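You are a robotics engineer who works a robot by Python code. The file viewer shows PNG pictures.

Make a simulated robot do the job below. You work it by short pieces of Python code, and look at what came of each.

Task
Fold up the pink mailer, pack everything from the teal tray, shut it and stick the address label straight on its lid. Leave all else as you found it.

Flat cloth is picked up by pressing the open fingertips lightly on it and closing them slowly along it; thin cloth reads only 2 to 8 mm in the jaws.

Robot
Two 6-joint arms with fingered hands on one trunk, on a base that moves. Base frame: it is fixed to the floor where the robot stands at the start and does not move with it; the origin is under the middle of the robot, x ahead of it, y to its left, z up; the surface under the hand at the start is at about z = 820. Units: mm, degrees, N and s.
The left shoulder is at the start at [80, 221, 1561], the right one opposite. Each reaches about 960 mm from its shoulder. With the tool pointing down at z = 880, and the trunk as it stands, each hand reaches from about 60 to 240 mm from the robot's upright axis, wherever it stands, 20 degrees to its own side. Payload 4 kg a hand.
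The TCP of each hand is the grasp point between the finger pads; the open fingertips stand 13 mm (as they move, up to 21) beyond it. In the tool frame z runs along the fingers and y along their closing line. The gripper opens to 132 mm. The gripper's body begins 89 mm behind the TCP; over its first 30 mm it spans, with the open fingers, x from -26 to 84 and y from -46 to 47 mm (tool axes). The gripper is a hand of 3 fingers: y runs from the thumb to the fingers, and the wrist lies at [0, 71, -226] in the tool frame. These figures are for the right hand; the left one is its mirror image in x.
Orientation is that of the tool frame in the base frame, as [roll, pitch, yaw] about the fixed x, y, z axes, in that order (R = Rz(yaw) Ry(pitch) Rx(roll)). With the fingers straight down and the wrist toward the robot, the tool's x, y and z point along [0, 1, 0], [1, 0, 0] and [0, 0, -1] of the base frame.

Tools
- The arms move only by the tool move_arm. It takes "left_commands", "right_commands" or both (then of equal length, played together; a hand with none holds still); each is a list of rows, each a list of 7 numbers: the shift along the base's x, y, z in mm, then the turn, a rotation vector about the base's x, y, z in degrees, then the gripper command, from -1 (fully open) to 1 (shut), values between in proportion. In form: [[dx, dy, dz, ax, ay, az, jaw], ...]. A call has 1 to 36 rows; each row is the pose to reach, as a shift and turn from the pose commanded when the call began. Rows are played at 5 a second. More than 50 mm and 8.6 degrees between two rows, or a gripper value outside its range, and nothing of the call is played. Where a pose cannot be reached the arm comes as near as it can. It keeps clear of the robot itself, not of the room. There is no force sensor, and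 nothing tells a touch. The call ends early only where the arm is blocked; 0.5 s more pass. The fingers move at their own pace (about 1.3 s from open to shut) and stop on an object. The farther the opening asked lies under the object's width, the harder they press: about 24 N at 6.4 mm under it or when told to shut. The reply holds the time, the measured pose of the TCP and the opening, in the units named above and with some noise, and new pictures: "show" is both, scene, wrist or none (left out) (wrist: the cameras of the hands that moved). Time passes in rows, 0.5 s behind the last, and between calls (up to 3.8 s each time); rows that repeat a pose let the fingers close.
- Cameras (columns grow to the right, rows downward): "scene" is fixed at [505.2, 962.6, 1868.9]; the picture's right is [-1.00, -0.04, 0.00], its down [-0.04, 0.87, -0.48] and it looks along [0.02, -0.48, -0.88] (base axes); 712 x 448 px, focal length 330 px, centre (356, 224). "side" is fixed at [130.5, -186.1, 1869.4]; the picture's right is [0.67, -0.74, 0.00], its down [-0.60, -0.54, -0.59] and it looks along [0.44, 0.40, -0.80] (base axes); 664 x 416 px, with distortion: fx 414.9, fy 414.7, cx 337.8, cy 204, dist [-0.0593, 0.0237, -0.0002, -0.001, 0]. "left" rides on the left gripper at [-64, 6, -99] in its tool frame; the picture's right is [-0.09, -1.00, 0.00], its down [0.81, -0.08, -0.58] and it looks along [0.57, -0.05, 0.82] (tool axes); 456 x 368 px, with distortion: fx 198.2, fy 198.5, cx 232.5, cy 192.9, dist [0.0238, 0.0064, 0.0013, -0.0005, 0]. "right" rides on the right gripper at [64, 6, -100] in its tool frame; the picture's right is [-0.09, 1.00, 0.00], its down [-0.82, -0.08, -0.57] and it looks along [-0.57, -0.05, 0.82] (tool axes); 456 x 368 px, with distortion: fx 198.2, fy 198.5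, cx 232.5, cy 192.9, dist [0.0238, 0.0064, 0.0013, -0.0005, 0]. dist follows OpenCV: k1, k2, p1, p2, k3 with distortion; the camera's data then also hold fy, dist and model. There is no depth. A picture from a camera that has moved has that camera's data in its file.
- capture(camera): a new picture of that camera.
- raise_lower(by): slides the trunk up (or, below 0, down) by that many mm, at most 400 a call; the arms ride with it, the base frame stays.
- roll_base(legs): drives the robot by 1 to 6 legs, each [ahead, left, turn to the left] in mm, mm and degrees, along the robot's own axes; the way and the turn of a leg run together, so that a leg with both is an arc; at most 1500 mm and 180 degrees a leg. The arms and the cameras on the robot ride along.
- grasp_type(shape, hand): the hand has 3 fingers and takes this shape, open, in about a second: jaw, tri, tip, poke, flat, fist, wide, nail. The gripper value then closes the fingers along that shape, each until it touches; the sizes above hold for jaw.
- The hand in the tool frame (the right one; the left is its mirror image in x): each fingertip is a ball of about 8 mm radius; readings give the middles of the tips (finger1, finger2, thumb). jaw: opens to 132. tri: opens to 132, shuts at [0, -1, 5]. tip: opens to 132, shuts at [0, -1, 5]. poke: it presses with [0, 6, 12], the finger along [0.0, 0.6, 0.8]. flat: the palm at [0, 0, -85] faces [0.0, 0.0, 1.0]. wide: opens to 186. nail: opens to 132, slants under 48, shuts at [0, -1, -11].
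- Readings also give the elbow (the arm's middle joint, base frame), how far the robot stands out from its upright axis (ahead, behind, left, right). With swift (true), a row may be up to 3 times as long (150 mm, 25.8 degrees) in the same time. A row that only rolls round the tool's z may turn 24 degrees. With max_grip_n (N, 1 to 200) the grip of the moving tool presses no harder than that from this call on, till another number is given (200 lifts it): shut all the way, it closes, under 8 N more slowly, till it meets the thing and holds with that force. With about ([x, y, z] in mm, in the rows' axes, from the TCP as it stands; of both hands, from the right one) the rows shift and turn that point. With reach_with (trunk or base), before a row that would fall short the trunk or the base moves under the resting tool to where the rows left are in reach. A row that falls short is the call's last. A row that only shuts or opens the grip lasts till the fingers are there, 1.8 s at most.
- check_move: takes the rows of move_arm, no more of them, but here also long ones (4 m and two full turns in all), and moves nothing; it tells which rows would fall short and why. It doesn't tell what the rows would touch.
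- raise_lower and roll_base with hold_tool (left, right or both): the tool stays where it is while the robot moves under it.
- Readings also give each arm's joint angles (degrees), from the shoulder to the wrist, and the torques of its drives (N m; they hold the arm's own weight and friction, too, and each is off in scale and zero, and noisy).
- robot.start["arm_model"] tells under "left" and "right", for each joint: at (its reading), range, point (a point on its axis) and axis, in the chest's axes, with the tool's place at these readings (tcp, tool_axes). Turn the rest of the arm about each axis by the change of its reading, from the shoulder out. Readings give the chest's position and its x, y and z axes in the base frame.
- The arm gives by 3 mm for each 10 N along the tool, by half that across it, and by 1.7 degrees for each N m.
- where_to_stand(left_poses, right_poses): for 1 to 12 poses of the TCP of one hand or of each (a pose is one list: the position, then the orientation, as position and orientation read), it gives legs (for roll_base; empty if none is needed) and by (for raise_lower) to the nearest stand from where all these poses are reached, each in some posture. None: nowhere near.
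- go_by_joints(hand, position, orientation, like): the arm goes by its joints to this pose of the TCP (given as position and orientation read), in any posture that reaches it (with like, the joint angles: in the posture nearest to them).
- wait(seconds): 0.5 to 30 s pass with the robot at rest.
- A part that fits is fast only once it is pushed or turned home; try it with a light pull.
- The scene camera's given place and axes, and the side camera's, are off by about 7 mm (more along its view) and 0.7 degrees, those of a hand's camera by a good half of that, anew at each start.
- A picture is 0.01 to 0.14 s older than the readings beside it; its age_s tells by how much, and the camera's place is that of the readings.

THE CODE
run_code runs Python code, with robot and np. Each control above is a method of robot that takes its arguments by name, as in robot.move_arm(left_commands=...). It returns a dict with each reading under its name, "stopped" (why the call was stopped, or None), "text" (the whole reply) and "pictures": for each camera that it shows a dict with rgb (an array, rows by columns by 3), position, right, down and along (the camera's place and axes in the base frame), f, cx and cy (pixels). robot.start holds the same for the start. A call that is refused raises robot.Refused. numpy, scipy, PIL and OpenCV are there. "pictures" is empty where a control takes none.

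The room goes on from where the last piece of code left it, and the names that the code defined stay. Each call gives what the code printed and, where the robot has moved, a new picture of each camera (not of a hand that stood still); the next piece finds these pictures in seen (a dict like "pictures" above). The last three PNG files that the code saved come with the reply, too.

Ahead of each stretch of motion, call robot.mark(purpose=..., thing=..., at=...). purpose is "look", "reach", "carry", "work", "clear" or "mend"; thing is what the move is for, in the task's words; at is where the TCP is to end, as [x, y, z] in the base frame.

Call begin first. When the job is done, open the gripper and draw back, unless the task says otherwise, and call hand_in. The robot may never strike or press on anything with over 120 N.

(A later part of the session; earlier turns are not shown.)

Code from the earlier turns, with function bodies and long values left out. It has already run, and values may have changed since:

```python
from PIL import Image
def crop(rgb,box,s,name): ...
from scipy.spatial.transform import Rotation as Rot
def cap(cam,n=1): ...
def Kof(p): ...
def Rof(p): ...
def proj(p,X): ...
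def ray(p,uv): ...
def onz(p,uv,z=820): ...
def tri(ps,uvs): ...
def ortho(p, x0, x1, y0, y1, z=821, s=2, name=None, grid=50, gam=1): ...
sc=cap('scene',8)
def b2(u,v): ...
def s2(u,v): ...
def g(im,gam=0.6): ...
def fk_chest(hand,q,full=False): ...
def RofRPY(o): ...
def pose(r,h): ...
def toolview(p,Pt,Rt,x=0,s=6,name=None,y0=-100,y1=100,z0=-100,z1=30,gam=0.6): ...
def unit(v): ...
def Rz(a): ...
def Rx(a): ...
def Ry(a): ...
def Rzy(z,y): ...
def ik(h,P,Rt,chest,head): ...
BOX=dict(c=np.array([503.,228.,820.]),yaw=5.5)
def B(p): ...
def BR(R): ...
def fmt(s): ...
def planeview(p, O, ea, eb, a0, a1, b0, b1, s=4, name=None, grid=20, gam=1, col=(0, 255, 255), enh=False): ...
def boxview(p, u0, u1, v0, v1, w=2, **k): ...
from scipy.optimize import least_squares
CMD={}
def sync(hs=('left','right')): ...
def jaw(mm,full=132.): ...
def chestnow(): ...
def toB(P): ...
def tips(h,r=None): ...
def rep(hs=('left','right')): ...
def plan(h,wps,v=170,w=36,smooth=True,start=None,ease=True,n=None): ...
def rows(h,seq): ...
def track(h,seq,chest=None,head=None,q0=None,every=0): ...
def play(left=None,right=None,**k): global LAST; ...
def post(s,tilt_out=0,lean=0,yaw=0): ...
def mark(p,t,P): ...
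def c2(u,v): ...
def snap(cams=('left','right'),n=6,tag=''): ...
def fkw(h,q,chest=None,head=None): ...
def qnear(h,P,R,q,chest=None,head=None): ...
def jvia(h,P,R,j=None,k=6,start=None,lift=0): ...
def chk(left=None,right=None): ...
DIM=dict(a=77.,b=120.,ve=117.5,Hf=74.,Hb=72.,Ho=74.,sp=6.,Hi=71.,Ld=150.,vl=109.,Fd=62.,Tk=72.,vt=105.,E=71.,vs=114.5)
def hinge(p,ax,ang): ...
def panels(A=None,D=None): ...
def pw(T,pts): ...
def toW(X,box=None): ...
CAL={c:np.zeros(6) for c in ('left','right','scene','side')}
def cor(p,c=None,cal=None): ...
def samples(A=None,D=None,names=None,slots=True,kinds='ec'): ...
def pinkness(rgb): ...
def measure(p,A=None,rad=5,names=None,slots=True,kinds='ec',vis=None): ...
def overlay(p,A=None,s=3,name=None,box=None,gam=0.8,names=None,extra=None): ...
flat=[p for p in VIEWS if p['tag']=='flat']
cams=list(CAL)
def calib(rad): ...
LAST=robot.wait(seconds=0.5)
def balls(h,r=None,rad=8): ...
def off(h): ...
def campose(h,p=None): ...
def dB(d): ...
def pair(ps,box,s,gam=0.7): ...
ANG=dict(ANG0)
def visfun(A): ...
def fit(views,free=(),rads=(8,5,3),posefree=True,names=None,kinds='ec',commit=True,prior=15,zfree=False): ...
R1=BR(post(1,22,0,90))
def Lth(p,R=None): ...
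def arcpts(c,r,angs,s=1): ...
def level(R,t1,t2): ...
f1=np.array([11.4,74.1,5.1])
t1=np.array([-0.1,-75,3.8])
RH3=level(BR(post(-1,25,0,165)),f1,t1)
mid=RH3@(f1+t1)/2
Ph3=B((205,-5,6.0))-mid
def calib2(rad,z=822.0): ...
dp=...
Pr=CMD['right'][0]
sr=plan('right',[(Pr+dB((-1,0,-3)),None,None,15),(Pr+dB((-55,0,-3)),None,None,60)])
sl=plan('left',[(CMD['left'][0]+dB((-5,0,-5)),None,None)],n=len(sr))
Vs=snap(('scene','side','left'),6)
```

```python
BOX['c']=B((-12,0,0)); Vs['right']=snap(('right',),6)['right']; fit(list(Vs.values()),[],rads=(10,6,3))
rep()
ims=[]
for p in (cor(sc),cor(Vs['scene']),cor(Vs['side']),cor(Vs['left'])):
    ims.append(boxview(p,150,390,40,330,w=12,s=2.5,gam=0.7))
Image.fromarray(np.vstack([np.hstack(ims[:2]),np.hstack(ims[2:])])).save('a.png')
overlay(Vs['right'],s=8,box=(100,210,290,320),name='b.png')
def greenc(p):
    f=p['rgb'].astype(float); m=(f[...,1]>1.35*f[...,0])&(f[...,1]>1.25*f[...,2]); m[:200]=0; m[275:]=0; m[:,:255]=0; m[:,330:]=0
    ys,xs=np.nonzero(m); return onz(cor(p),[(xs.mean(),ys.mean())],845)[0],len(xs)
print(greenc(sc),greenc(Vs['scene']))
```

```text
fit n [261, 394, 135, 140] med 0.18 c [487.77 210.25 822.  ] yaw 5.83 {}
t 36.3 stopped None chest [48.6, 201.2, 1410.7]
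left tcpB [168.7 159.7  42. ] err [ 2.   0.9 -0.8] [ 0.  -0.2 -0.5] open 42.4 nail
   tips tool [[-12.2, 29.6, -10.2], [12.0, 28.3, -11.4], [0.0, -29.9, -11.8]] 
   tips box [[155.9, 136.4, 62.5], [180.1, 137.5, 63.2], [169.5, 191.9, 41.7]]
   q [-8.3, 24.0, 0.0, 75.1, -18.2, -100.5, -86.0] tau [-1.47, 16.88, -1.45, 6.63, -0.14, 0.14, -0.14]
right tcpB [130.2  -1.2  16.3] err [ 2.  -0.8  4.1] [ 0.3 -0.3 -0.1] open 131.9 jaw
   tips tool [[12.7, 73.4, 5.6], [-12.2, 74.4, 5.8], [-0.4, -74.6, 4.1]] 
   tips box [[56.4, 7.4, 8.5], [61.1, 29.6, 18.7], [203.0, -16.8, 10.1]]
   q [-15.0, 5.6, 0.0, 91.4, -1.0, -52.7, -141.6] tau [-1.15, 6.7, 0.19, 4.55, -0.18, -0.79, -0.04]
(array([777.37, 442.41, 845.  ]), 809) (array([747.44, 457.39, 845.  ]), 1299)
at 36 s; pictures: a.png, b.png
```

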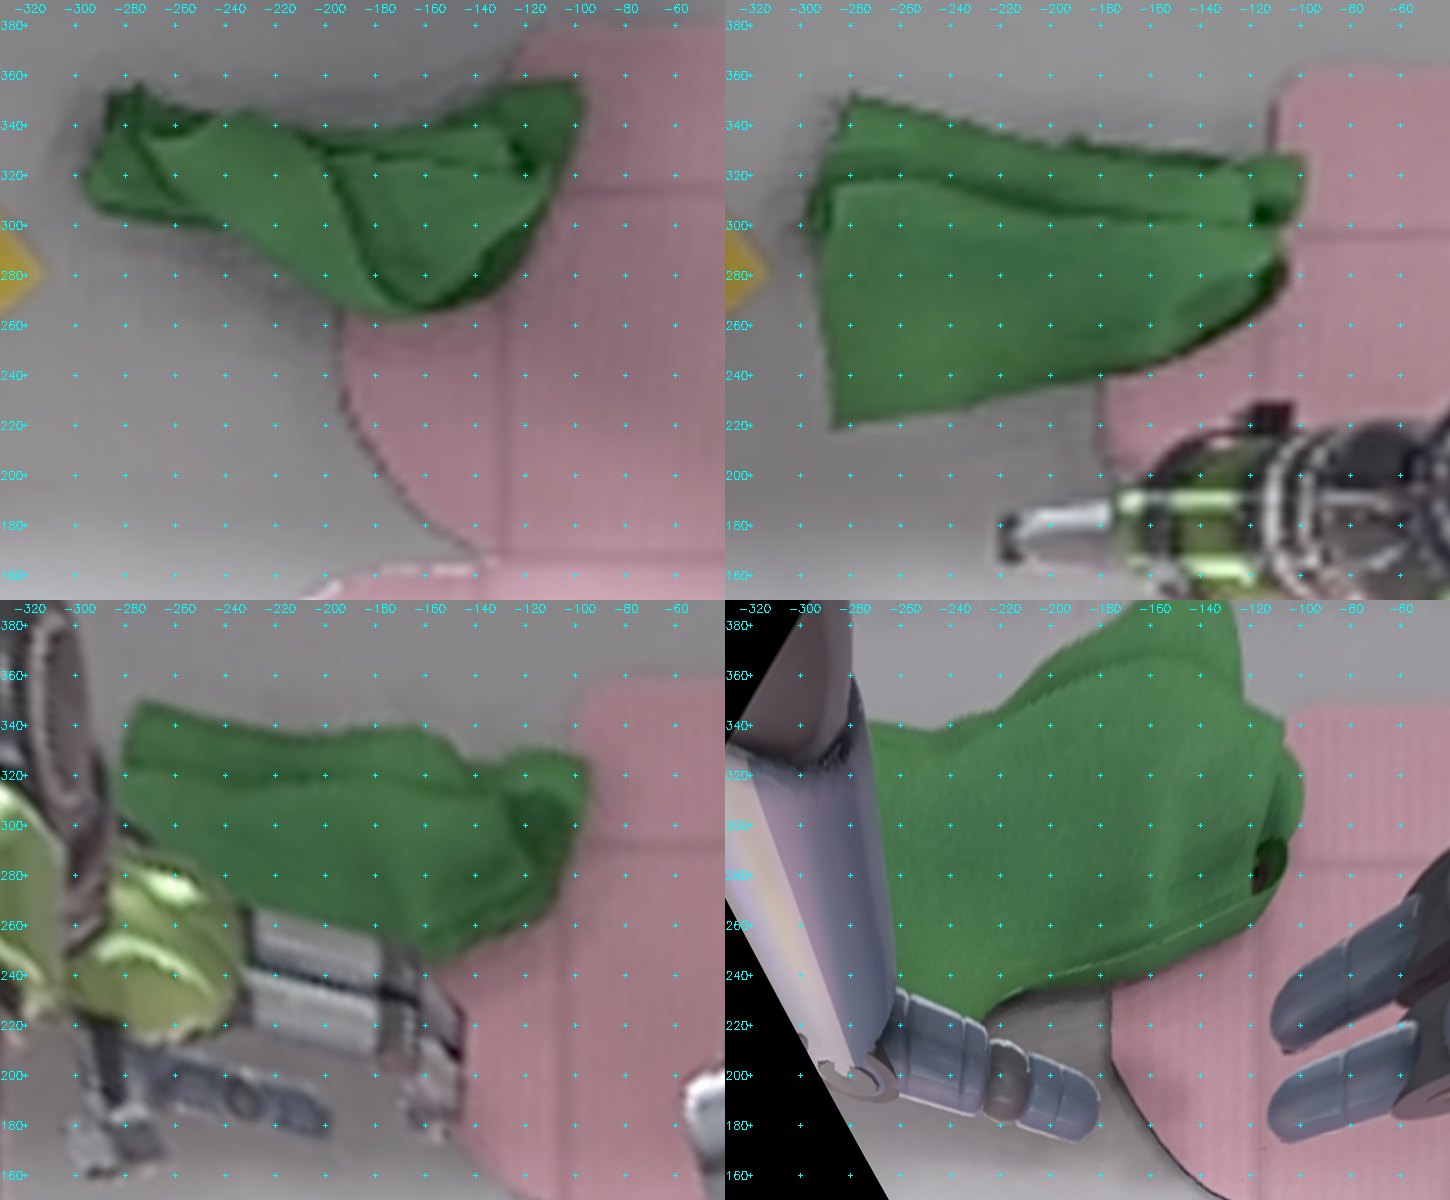

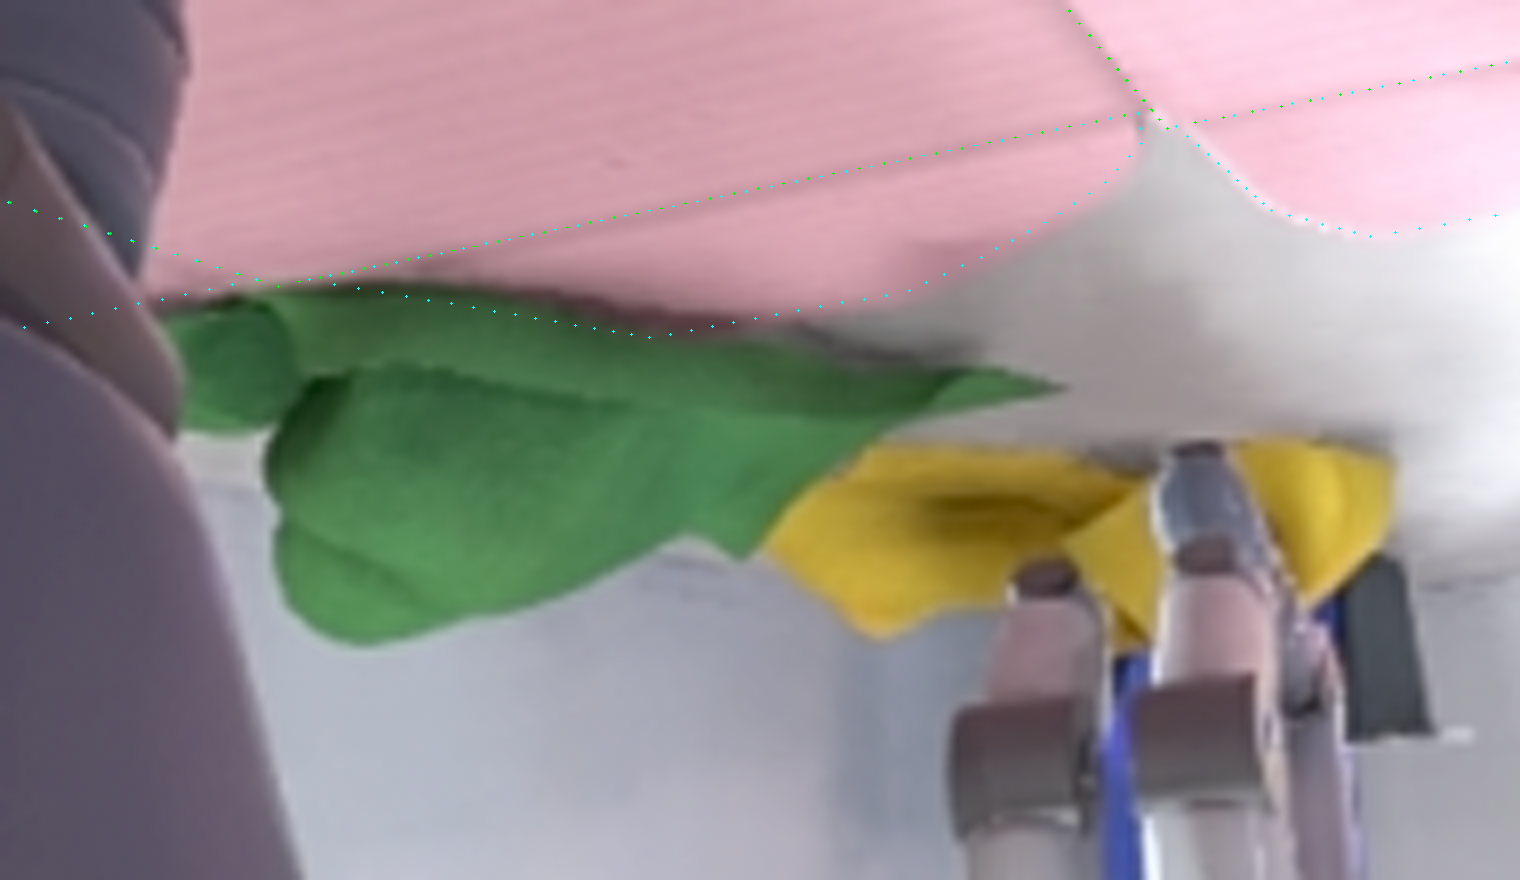

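```python
Rp=BR(post(1,6,22,90))
print((Rp@np.array(LAST['left_fingertips']).T).T)
Pr=CMD['right'][0]; Ph4=B((220,-5,9.0-7))-RH3@(f1+t1)/2
sr=plan('right',[(Pr+dB((3,0,16)),None,None,60),(Ph4+dB((-8,0,20)),None,None,120),(Ph4+[0,0,9],None,None,60),(Ph4,None,None,20)])
sl=plan('left',[(Lth((205,180,20),Rp),Rp,None,90),(Lth((228,180,17),Rp),Rp,None,60),(Lth((286,180,17),Rp),Rp,None,60),(Lth((255,184,24),Rp),Rp,None,80),(Lth((224,187,20)),R1,None,80)],w=36)
track('left',sl); track('right',sr)
if chk(sl,sr):
    mark('mend','green cloth',Lth((286,180,17),Rp)); play(sl,sr); rep()
Vs=snap(('scene','side','left','right'),6); fit(list(Vs.values()),[],rads=(8,5,3))
print(greenc(sc),greenc(Vs['scene']))
overlay(Vs['left'],s=3,name='a.png',gam=0.6)
Image.fromarray(pair([sc,Vs['scene']],(260,190,335,280),9)).save('b.png')
```

```text
[[-12.12 -30.31   7.95]
 [  9.52 -25.74  17.94]
 [ -7.53  30.27   7.76]]
left 18 rows, margin 16.8 max step 8.6 end [ -8.  36.  51. -18. -90. -83.]
right 10 rows, margin 26.8 max step 6.0 end [ -12.   21.   69.    1.  -46. -145.]
check: ok
t 40.5 stopped None chest [48.1, 201.7, 1410.0]
left tcpB [221.9 154.7  19.7] err [-1.3  0.3 -0.3] [-0.1  0.1 -0.3] open 42.4 nail
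   tips tool [[-12.2, 29.6, -10.2], [12.0, 28.3, -11.4], [0.0, -29.9, -11.8]] 
   tips box [[209.2, 131.4, 40.3], [233.4, 132.5, 40.9], [222.6, 186.9, 19.4]]
   q [-7.9, 35.0, 0.0, 53.3, -17.7, -90.4, -83.0] tau [-1.74, 19.4, -1.51, 6.91, -0.2, 0.05, -0.16]
right tcpB [222.2  -2.5  14.2] err [ 1.6 -0.8  5.8] [ 0.1 -0.5 -0.2] open 131.4 jaw
   tips tool [[12.0, 74.1, 3.8], [-12.2, 74.4, 5.8], [-0.4, -76.0, 4.1]] 
   tips box [[147.8, 6.2, 8.1], [153.2, 28.3, 16.4], [296.4, -18.6, 8.2]]
   q [-12.3, 20.2, 0.0, 71.5, 1.4, -47.3, -145.1] tau [-0.41, 11.25, 0.57, 2.66, -0.54, -0.52, -0.28]
fit n [302, 362, 75, 115] med 0.24 c [489.2  211.21 822.  ] yaw 5.77 {}
(array([777.37, 442.41, 845.  ]), 809) (array([758.82, 462.05, 845.  ]), 1129)
at 40 s; pictures: scene, right, left, side, a.png, b.png
```

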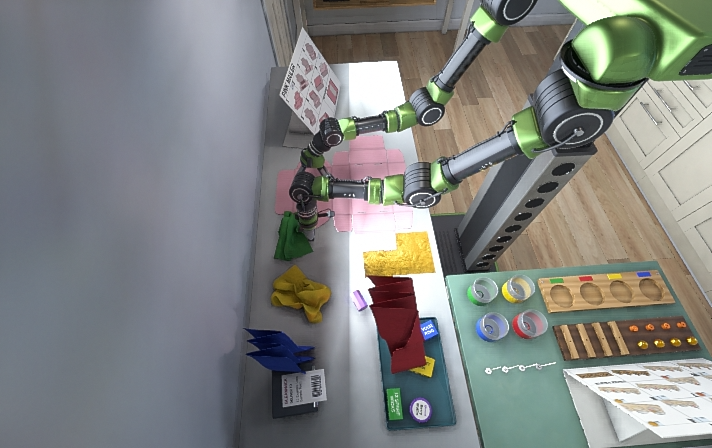

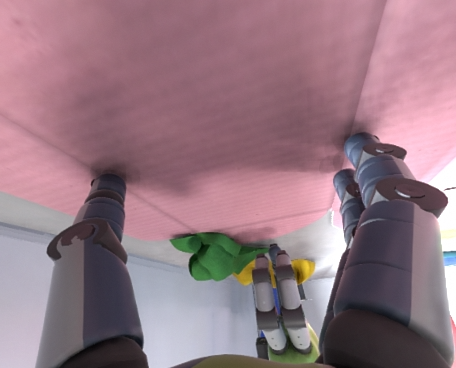

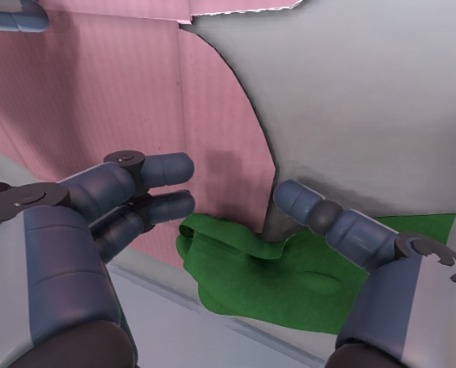

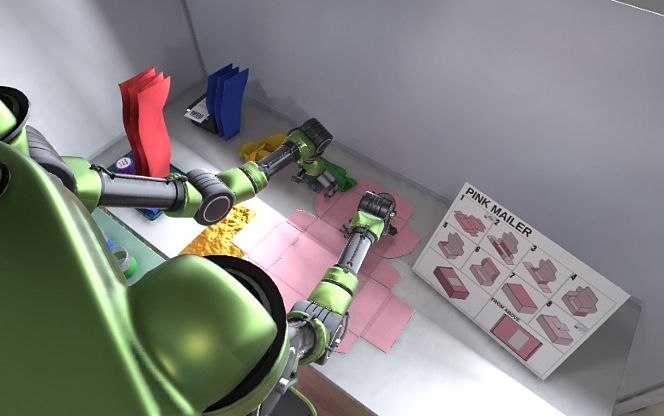

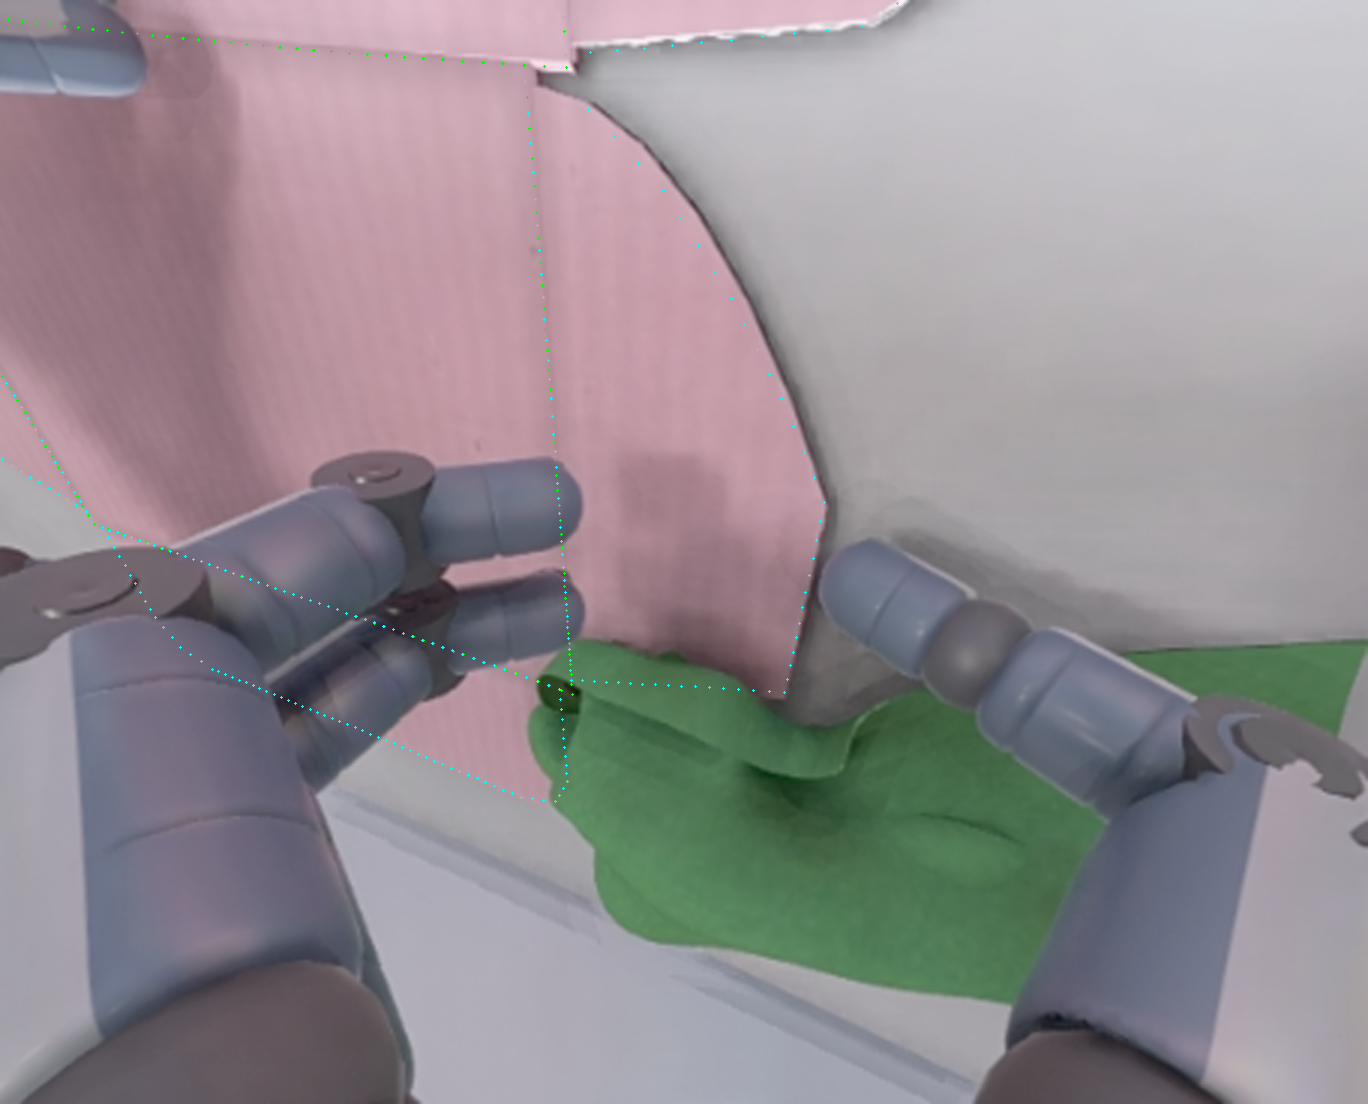

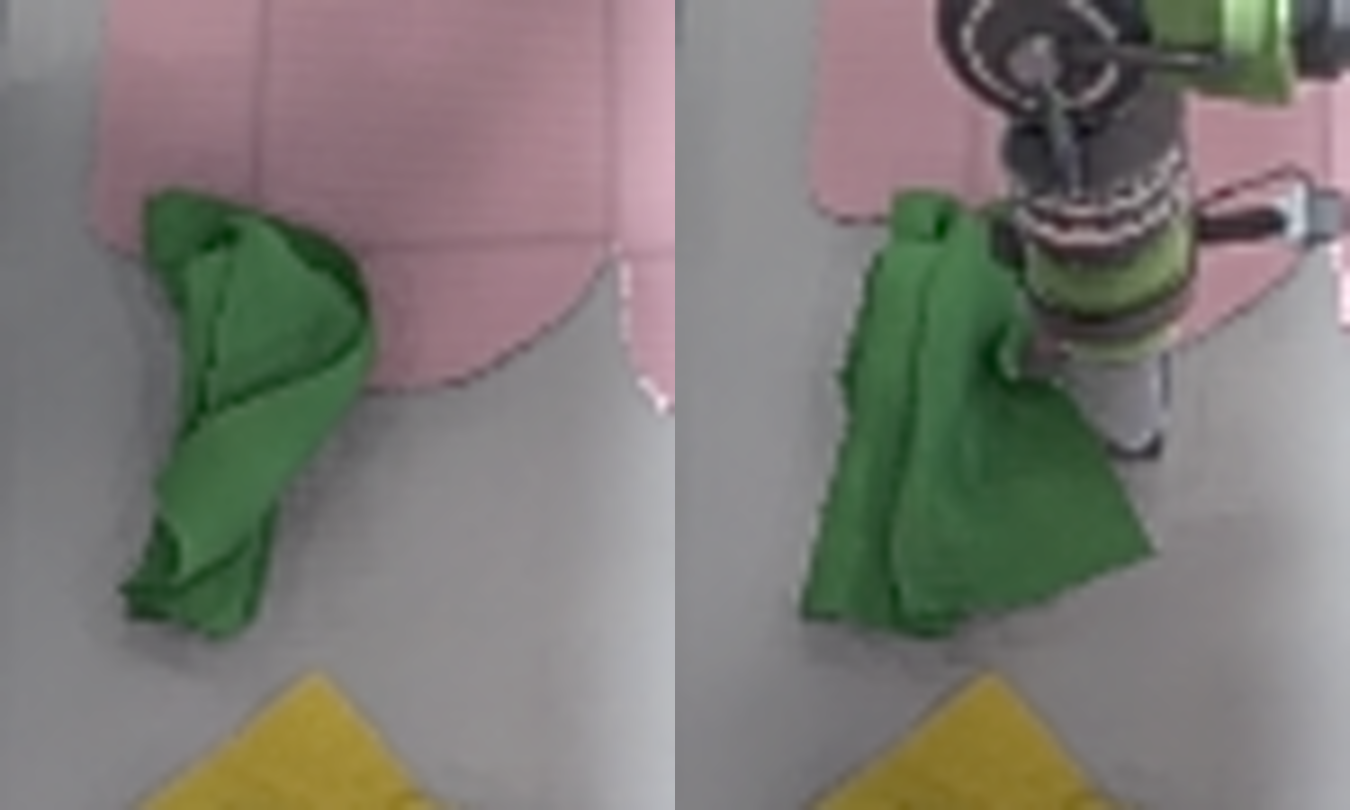

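```python
def flaparc(a,p): 
    r_=64-p; return Lth((224,109+3.5+r_*np.cos(np.radians(a)),10.5+r_*np.sin(np.radians(a))))
pre=lambda a: np.interp(a,[0,20,50,70,95],[6,7,6,4.5,4])
wp=[(Lth((224,184,9.0)),None,None,25),(Lth((224,170.5,9.0)),None,None,18)]+[(flaparc(a,pre(a)),None,None,20 if a<10 else 40) for a in (3,8,14,21,28,35,42)]
sl=plan('left',wp,ease=False)
mark('work','pink mailer',flaparc(95,4)); r1=play(sl,show='both'); rep()
Image.fromarray(np.hstack([g(r1['pictures']['left']['rgb'],0.7),g(cap('right')['rgb'],0.7)])).resize((1824,736)).save('a.png')
if r1['left_joint torques'][0]<-2.3:
    sl=plan('left',[(flaparc(a,pre(a)),None,None,45) for a in range(49,99,7)],ease=False); play(sl); rep(('left',))
V=snap(('left','right'),6)
Image.fromarray(np.hstack([g(V['left']['rgb'],0.7),g(V['right']['rgb'],0.7)])).resize((1824,736)).save('b.png')
```

```text
t 43.7 stopped None chest [47.8, 202.2, 1410.1]
left tcpB [223.3 127.2  50.5] err [0.1 4.4 1.4] [ 0.4 -0.1 -0.3] open 40.6 nail
   tips tool [[-12.2, 29.6, -10.2], [12.0, 28.3, -11.4], [0.5, -26.5, -14.2]] 
   tips box [[210.6, 103.7, 70.9], [234.8, 104.8, 71.5], [224.4, 157.1, 53.9]]
   q [-10.7, 36.0, 0.0, 57.0, -18.3, -95.6, -81.7] tau [-6.28, 17.56, -1.29, 5.09, 2.13, 0.16, -0.23]
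right tcpB [220.8  -2.7  16.1] err [ 1.8 -0.4  7.7] [-0.  -0.3 -0.3] open 130.6 jaw
   tips tool [[11.7, 73.5, 4.9], [-12.2, 74.4, 5.8], [-0.4, -76.0, 4.1]] 
   tips box [[147.1, 6.6, 9.4], [151.9, 28.2, 18.5], [295.0, -18.9, 9.9]]
   q [-12.1, 20.3, 0.0, 71.4, 1.3, -47.6, -145.2] tau [-2.76, 11.03, 0.52, 2.87, 0.38, -0.42, 0.01]
t 46.6 stopped None chest [48.9, 200.9, 1412.2]
left tcpB [224.   69.8  73.1] err [ 0.8 -1.8  3.2] [ 0.3 -0.1 -0.4] open 41.4 nail
   tips tool [[-12.2, 29.6, -10.2], [12.0, 28.3, -11.4], [-0.3, -28.8, -12.5]] 
   tips box [[211.3, 46.4, 93.5], [235.5, 47.5, 94.2], [224.4, 101.2, 74.1]]
   q [-15.9, 38.6, 0.0, 55.9, -17.9, -98.7, -77.3] tau [-2.21, 17.51, -1.48, 4.77, -0.03, 0.11, -0.07]
at 47 s; pictures: scene, left, side, a.png, b.png
```

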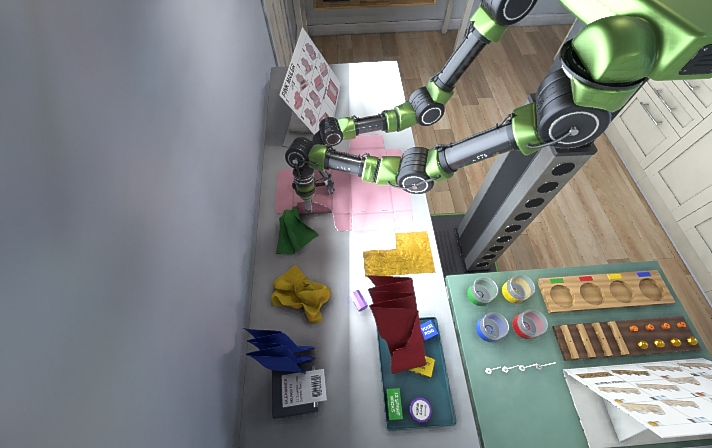

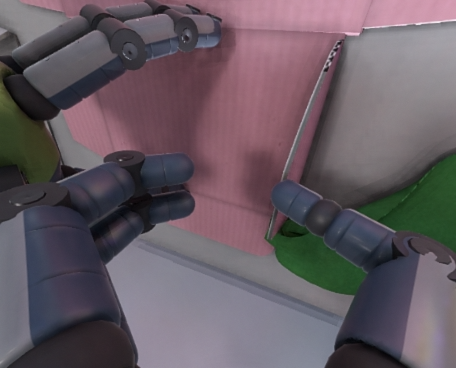

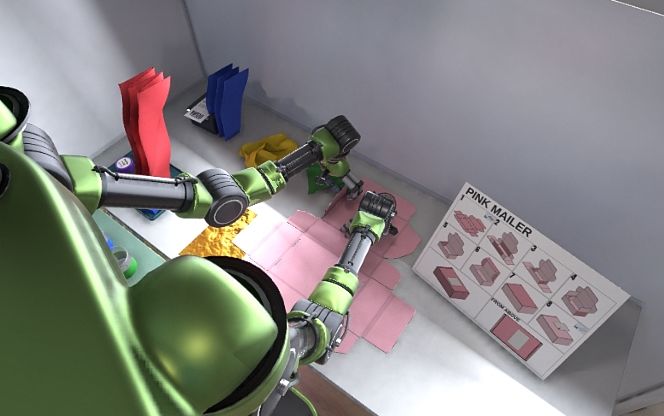

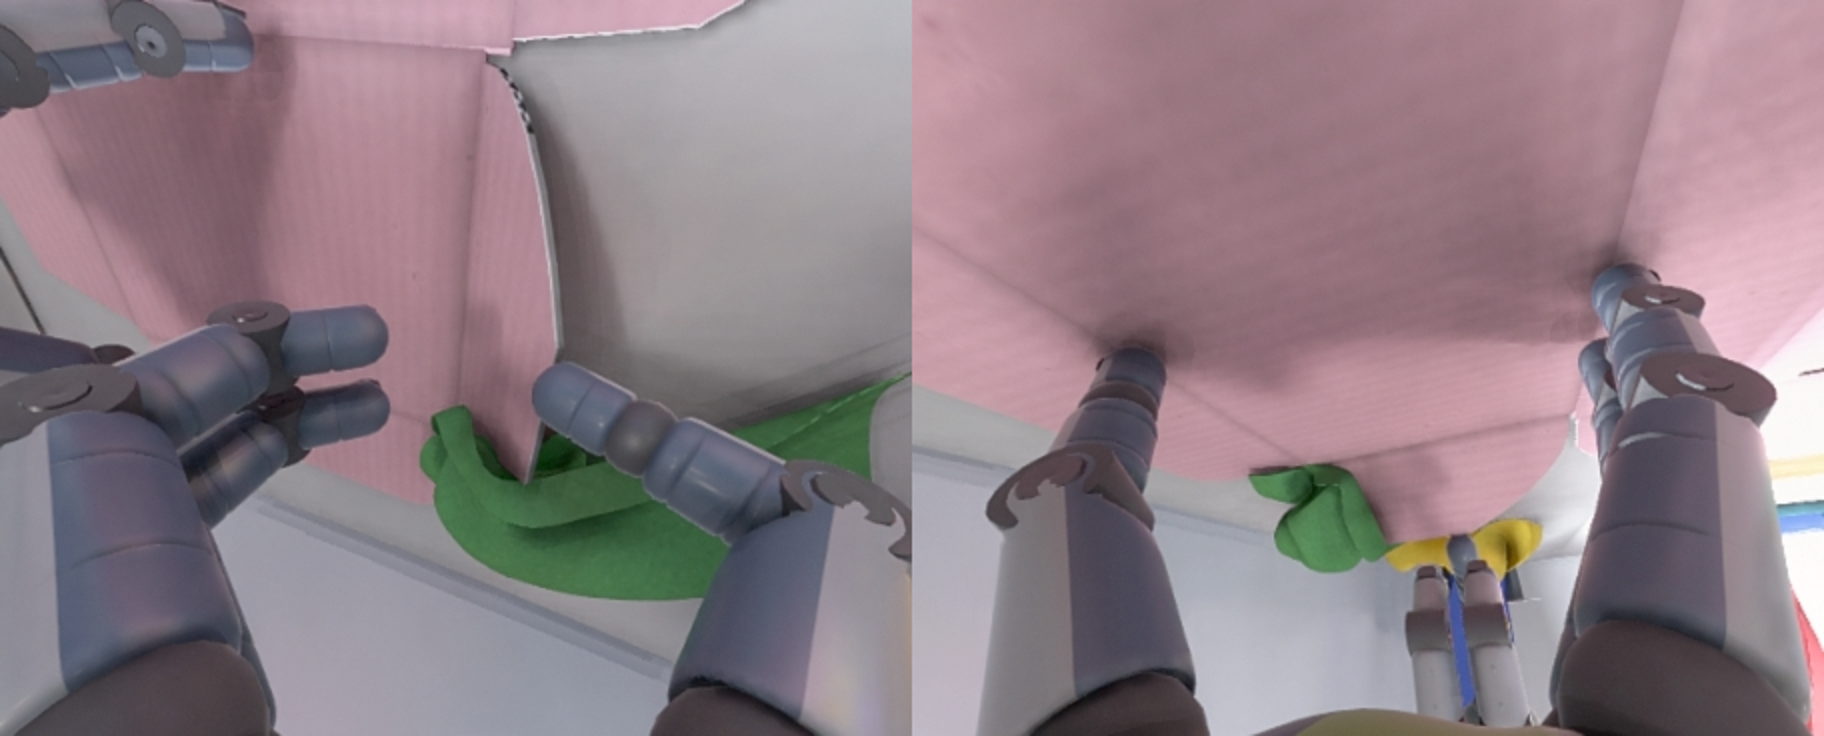

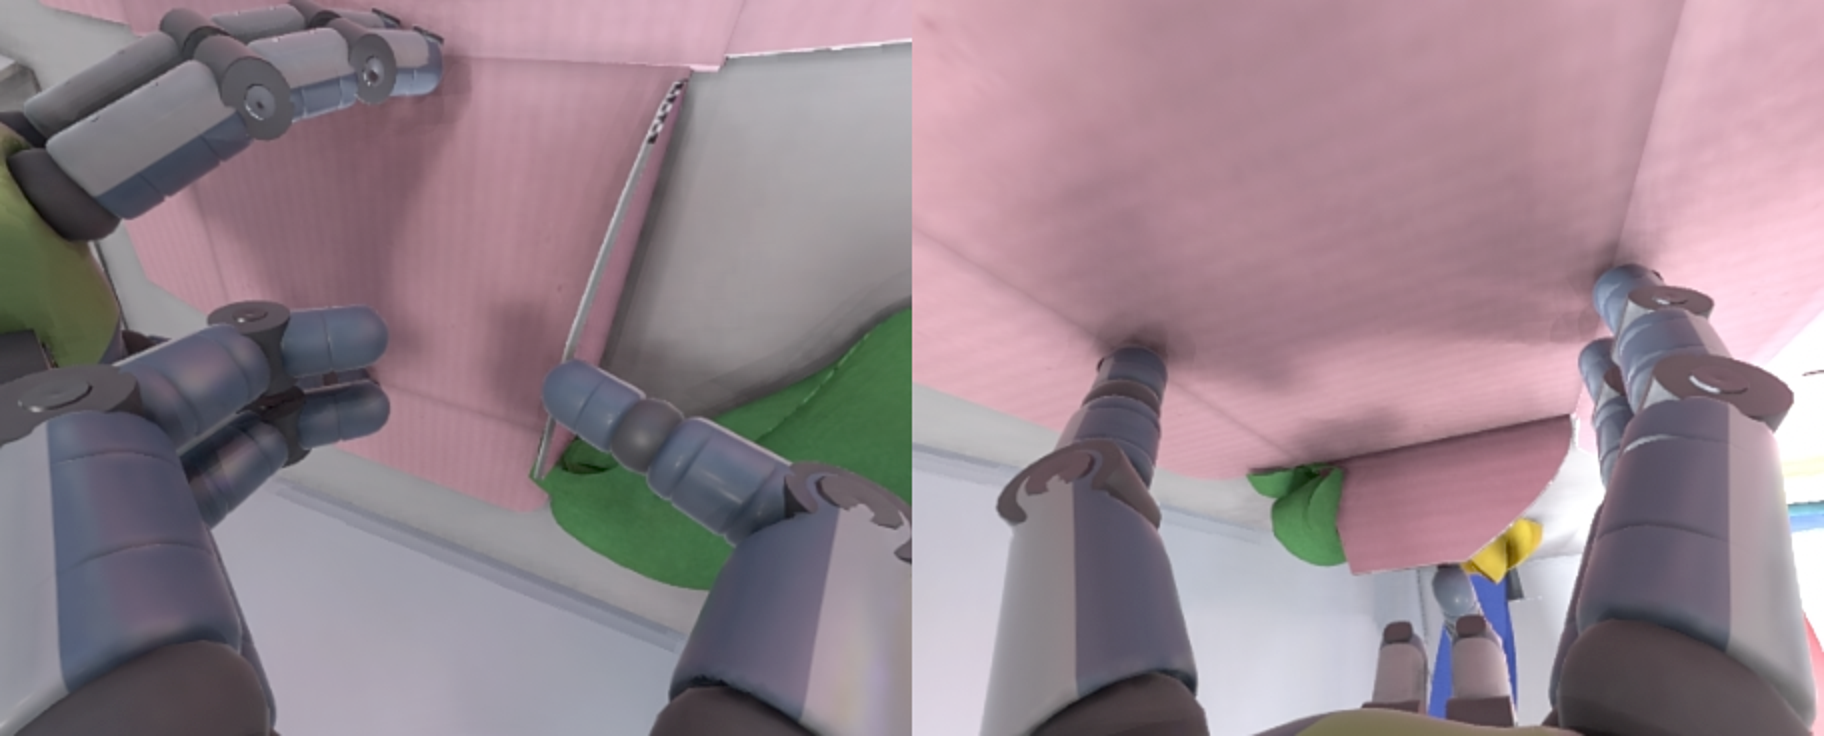

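```python
sl=plan('left',[(Lth((224,106,79)),None,None,30),(Lth((226,140,83)),None,None,60)])
mark('reach','pink mailer',sl[-1][0]); play(sl); rep()
Vs=snap(('scene','side','left','right'),6); fit(list(Vs.values()),[],rads=(8,5,3),names=[n for n in panels() if n!='dL'])
def scan(p,key,vals,**k):
    ims=[overlay(p,{**ANG,key:v},**k) for v in vals]; return np.hstack(ims)
Image.fromarray(scan(Vs['right'],'dL',[60,75,90],s=3,box=(180,190,340,310),names=['dL'])).save('a.png')
Image.fromarray(scan(Vs['left'],'dL',[60,75,90],s=3,box=(190,20,350,280),names=['dL'])).save('b.png')
```

```text
t 48.6 stopped None chest [48.2, 200.4, 1411.0]
left tcpB [225.1 107.8  83. ] err [-0.1  0.4 -0. ] [-0.   0.2 -0.6] open 42.8 nail
   tips tool [[-12.2, 29.6, -10.2], [12.0, 28.3, -11.4], [0.1, -30.1, -11.5]] 
   tips box [[212.3, 84.5, 103.6], [236.6, 85.6, 104.1], [226.0, 140.0, 82.4]]
   q [-12.3, 36.8, 0.0, 61.0, -18.0, -100.8, -81.8] tau [-1.83, 19.97, -1.32, 7.31, -0.23, 0.02, -0.12]
right tcpB [223.2  -3.3  16. ] err [ 4.1 -1.   7.6] [ 0.3 -0.2 -0.3] open 131.7 jaw
   tips tool [[11.8, 74.7, 4.6], [-12.2, 74.4, 5.8], [-0.5, -75.0, 4.2]] 
   tips box [[148.3, 6.0, 9.6], [154.2, 27.5, 18.6], [296.4, -19.0, 9.7]]
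   q [-12.2, 20.3, 0.0, 71.5, 1.5, -47.6, -145.2] tau [-2.26, 9.27, 0.5, 2.52, -0.27, -0.7, -0.18]
fit n [193, 361, 119, 97] med 0.23 c [489.34 208.36 822.  ] yaw 5.70 {}
at 49 s; pictures: scene, left, side, a.png, b.png
```

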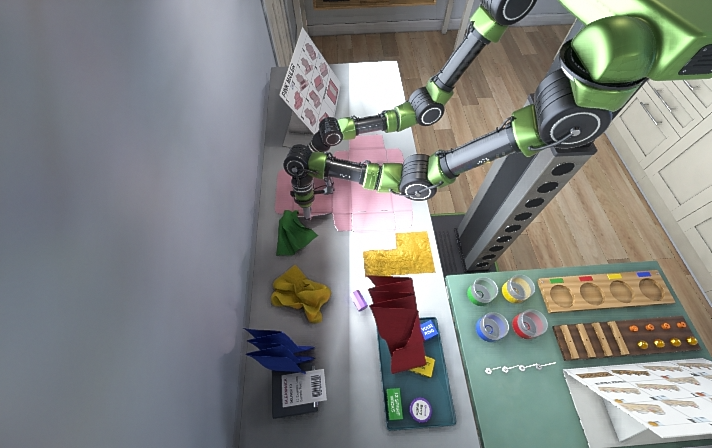

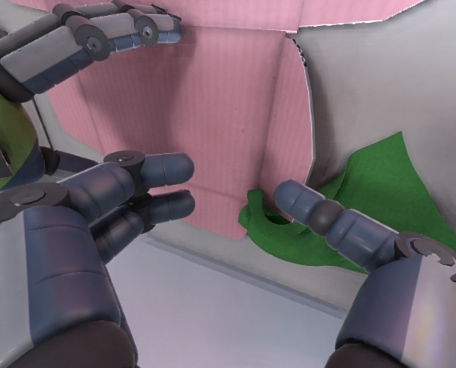

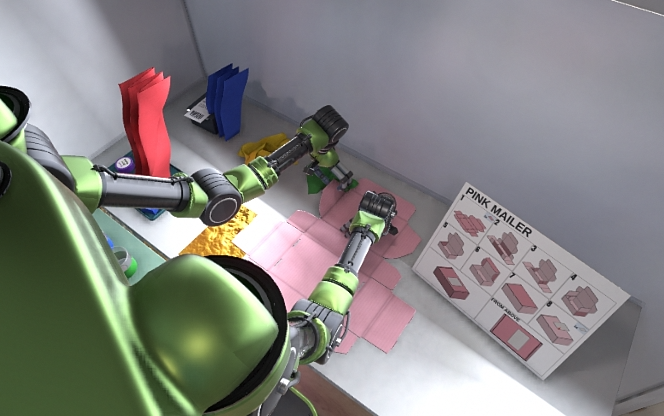

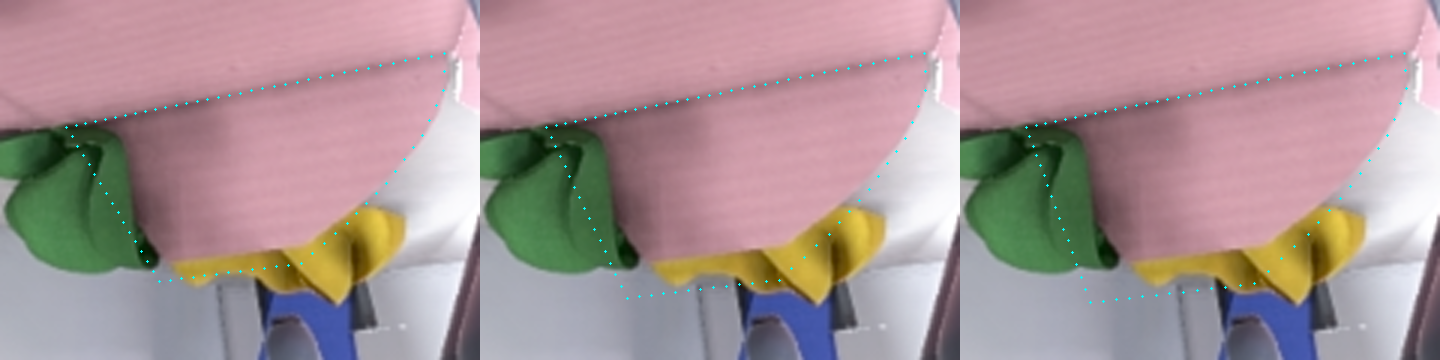

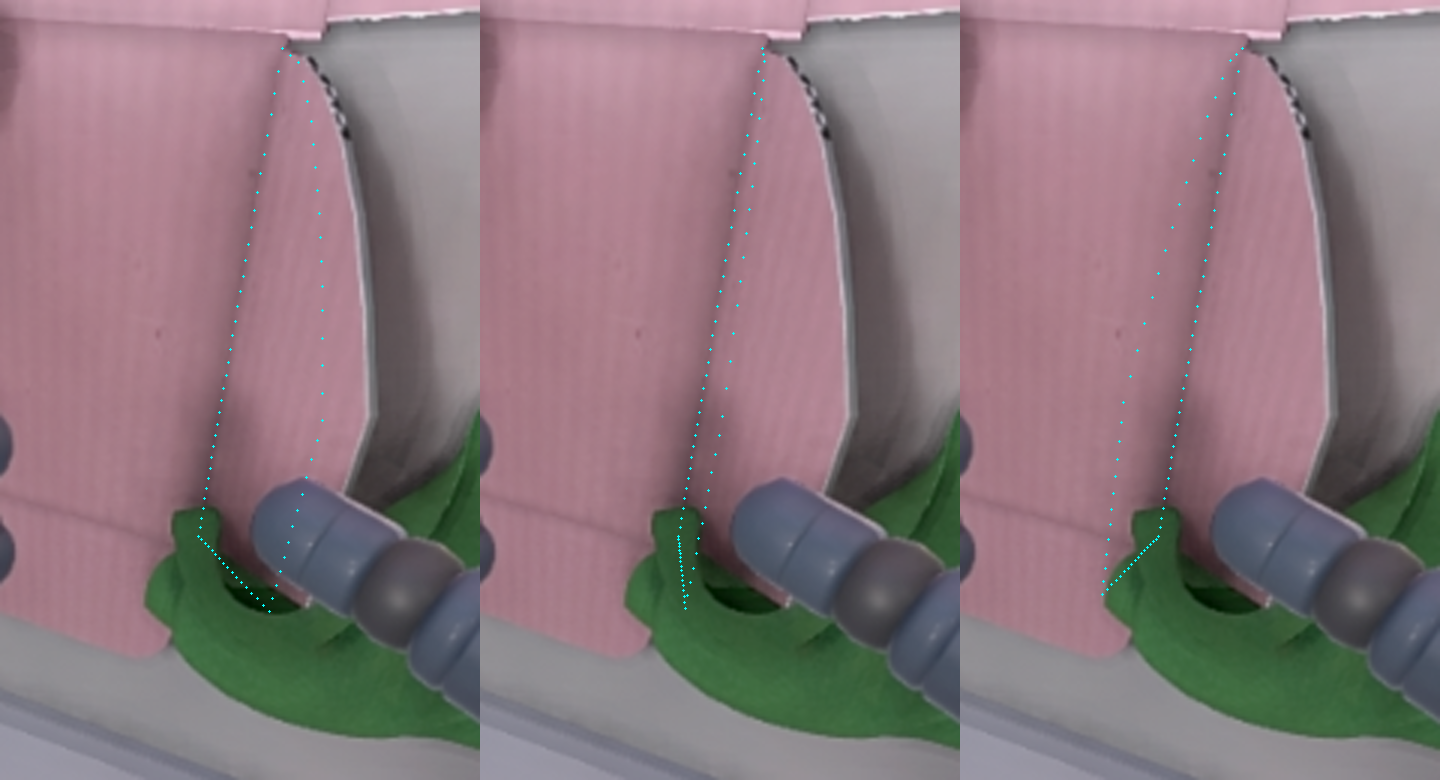

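```python
ANG['dL']=47
PC=np.array([0,-1,-11.])   # pinch centre of the nail shape
R30=post(1,30,0,90)
def flap_pt(r_,phi,n=0,u=235): 
    c,s_=np.cos(np.radians(phi)),np.sin(np.radians(phi)); return np.array([u,109+r_*c+n*s_,1.5+r_*s_-n*c])
def at(p,R,tp): return B(p)-BR(R)@np.array(tp,float),BR(R)
sl=plan('left',[(*at(flap_pt(88,60,8),R30,PC),None,70),(*at(flap_pt(46,60,5),R30,PC),None,60),(*at(flap_pt(45,60,1),R30,PC),jaw(20),40)])
f2=np.array([11.6,58,5.1]); t2=np.array([0,-59,4.])
RH4=level(BR(post(-1,25,0,165)),f2,t2); Ph5=B((-32,-45,9.0-4))-RH4@(f2+t2)/2
Pr=CMD['right'][0]
sr=plan('right',[(Pr+dB((-6,-2,22)),None,None,80),(Ph5+dB((15,3,22)),RH4,jaw(100),220),(Ph5+[0,0,8],RH4,None,70),(Ph5,RH4,None,25)])
track('left',sl); track('right',sr)
if chk(sl,sr):
    mark('reach','pink mailer',sl[-1][0]); play(sl,sr)
    play([(sl[-1][0],sl[-1][1],1.0)],max_grip_n=20); rep()
V=snap(('left','right'),4)
Image.fromarray(np.hstack([g(V['left']['rgb'],0.7),g(V['right']['rgb'],0.7)])).resize((1824,736)).save('b.png')
```

```text
left 10 rows, margin 15.9 max step 2.8 end [ -7.  39.  47. -10. -87. -82.]
right 14 rows, margin 26.9 max step 8.3 end [ -15.  -19.  115.   -1.  -52. -141.]
check: ok
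t 53.9 stopped None chest [47.4, 201.4, 1410.4]
left tcpB [235.1 125.7  29.8] err [ 0.1 -0.3 -1.1] [-0.2 -0.2 -0.3] open 3.2 nail
   tips tool [[-12.0, 4.1, -11.6], [12.0, 2.9, -12.3], [-0.4, -11.6, -13.9]] 
   tips box [[223.1, 128.1, 41.8], [247.1, 129.3, 41.9], [234.8, 142.7, 36.0]]
   q [-7.6, 38.4, 0.0, 48.3, -9.7, -87.7, -82.2] tau [0.29, 19.77, -1.43, 6.98, -0.69, -0.21, -0.23]
right tcpB [-29.2 -41.4  18.1] err [2.2 0.3 6.5] [ 0.3 -0.3 -0.2] open 99.9 jaw
   tips tool [[12.4, 59.9, 5.1], [-11.8, 58.3, 5.4], [-0.1, -60.1, 3.6]] 
   tips box [[-89.9, -35.8, 11.0], [-82.7, -14.9, 20.9], [29.4, -54.1, 12.1]]
   q [-14.6, -19.2, 0.0, 115.9, -0.4, -53.0, -141.8] tau [0.99, -0.22, 0.6, 1.46, -1.45, -0.92, -0.63]
at 54 s; pictures: scene, right, left, side, b.png
```

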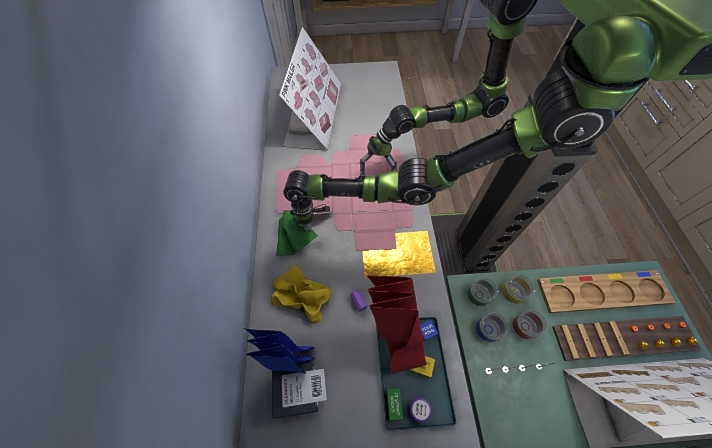

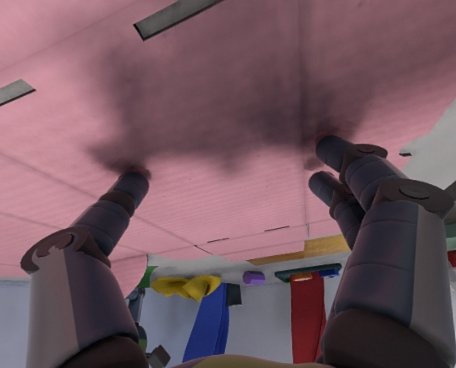

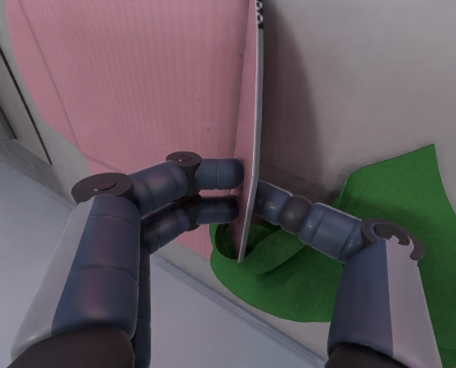

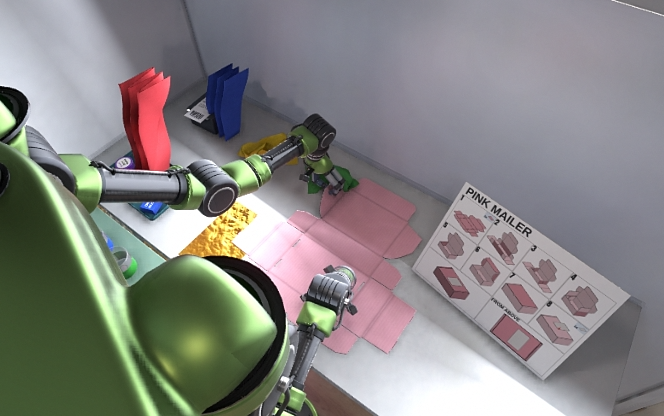

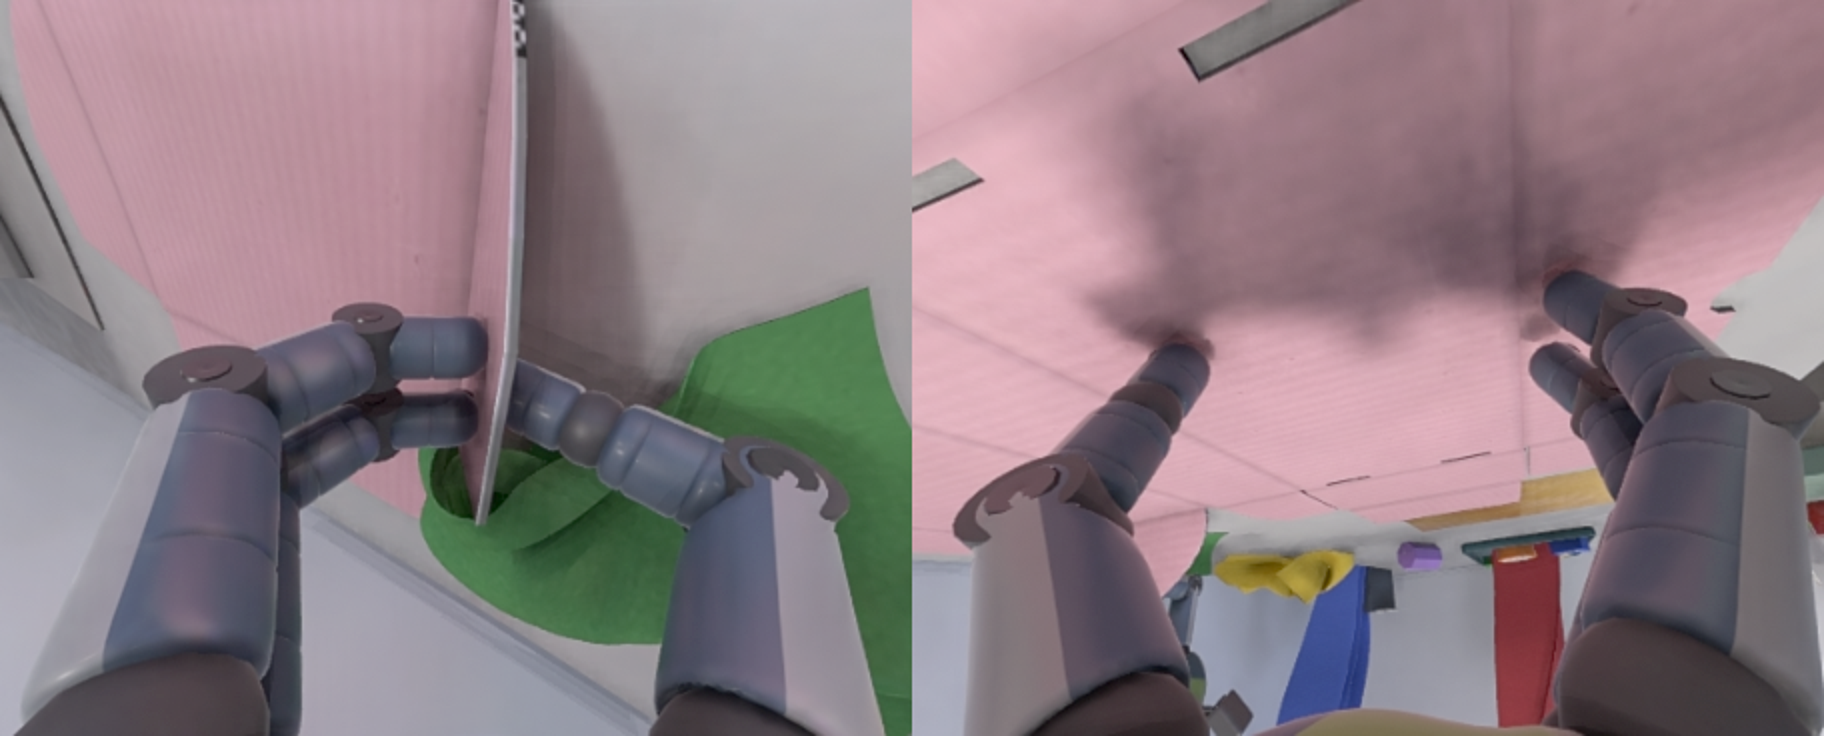

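```python
def rotabout(P,R,p0,ax,ang):
    Q=Rot.from_rotvec(dB(unit(ax))*np.radians(ang)).as_matrix(); c=B(p0); return c+Q@(P-c),Q@R
G0=(CMD['left'][0].copy(),CMD['left'][1].copy())
def lidpose(a): return rotabout(*G0,(DIM['a'],0,1.0),(0,-1,0),a)
full=plan('left',[(*lidpose(a),None) for a in range(5,103,5)],w=25); track('left',full,every=5); chk(full)
sl=plan('left',[(*lidpose(a),None) for a in range(4,29,4)],w=18)
mark('work','pink mailer',lidpose(100)[0]); play(sl); rep()
V=snap(('left','right','scene','side'),4)
Image.fromarray(np.hstack([g(V['left']['rgb'],0.7),g(V['right']['rgb'],0.7)])).resize((1824,736)).save('b.png')
A_={**ANG,'Bk':28,'dL':60}
Image.fromarray(np.hstack([overlay(V['scene'],A_,s=5,box=(260,130,420,270)),overlay(V['side'],A_,s=4,box=(260,130,440,305))])).save('a.png')
```

```text
left 0 [ -8.  36.  53. -10. -88. -82.] m 27
left 5 [-10.  16.  92. -14. -83. -79.] m 32
left 10 [-13.  -3. 112. -22. -63. -71.] m 35
left 15 [-18. -21. 117. -52. -36. -39.] m 30
left 20 [ -26.  -28.  105. -118.  -42.   32.] m 38
left 21 [ -26.  -28.  102. -123.  -44.   36.] m 38
left 22 rows, margin 26.1 max step 15.9 end [ -26.  -28.  102. -123.  -44.   36.]
check: ok
t 56.2 stopped None chest [46.9, 201.4, 1410.4]
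left tcpB [201.9 125.4  97.6] err [-0.5 -0.6 -4.2] [ 0.1  0.1 -0.4] open 2.2 nail
   tips tool [[-11.6, 3.2, -12.0], [12.0, 2.9, -12.3], [-0.4, -11.6, -13.9]] 
   tips box [[186.1, 128.7, 102.8], [206.9, 129.0, 113.9], [198.7, 142.4, 103.0]]
   q [-9.9, 13.7, 0.0, 94.1, -14.5, -82.0, -79.3] tau [-0.1, 16.14, -1.5, 9.6, -0.66, 1.09, 0.16]
right tcpB [-29.8 -41.7  16.7] err [ 1.5 -0.   5.1] [ 0.3 -0.6  0.3] open 99.9 jaw
   tips tool [[12.4, 59.9, 5.1], [-11.8, 57.1, 5.2], [0.2, -57.2, 5.3]] 
   tips box [[-90.5, -36.6, 9.2], [-82.4, -16.0, 19.2], [26.1, -52.9, 9.5]]
   q [-14.6, -19.2, 0.0, 115.9, -0.3, -52.6, -142.3] tau [0.16, -1.58, 0.28, 1.79, -1.32, -1.2, -0.31]
at 57 s; pictures: scene, left, side, b.png, a.png
```

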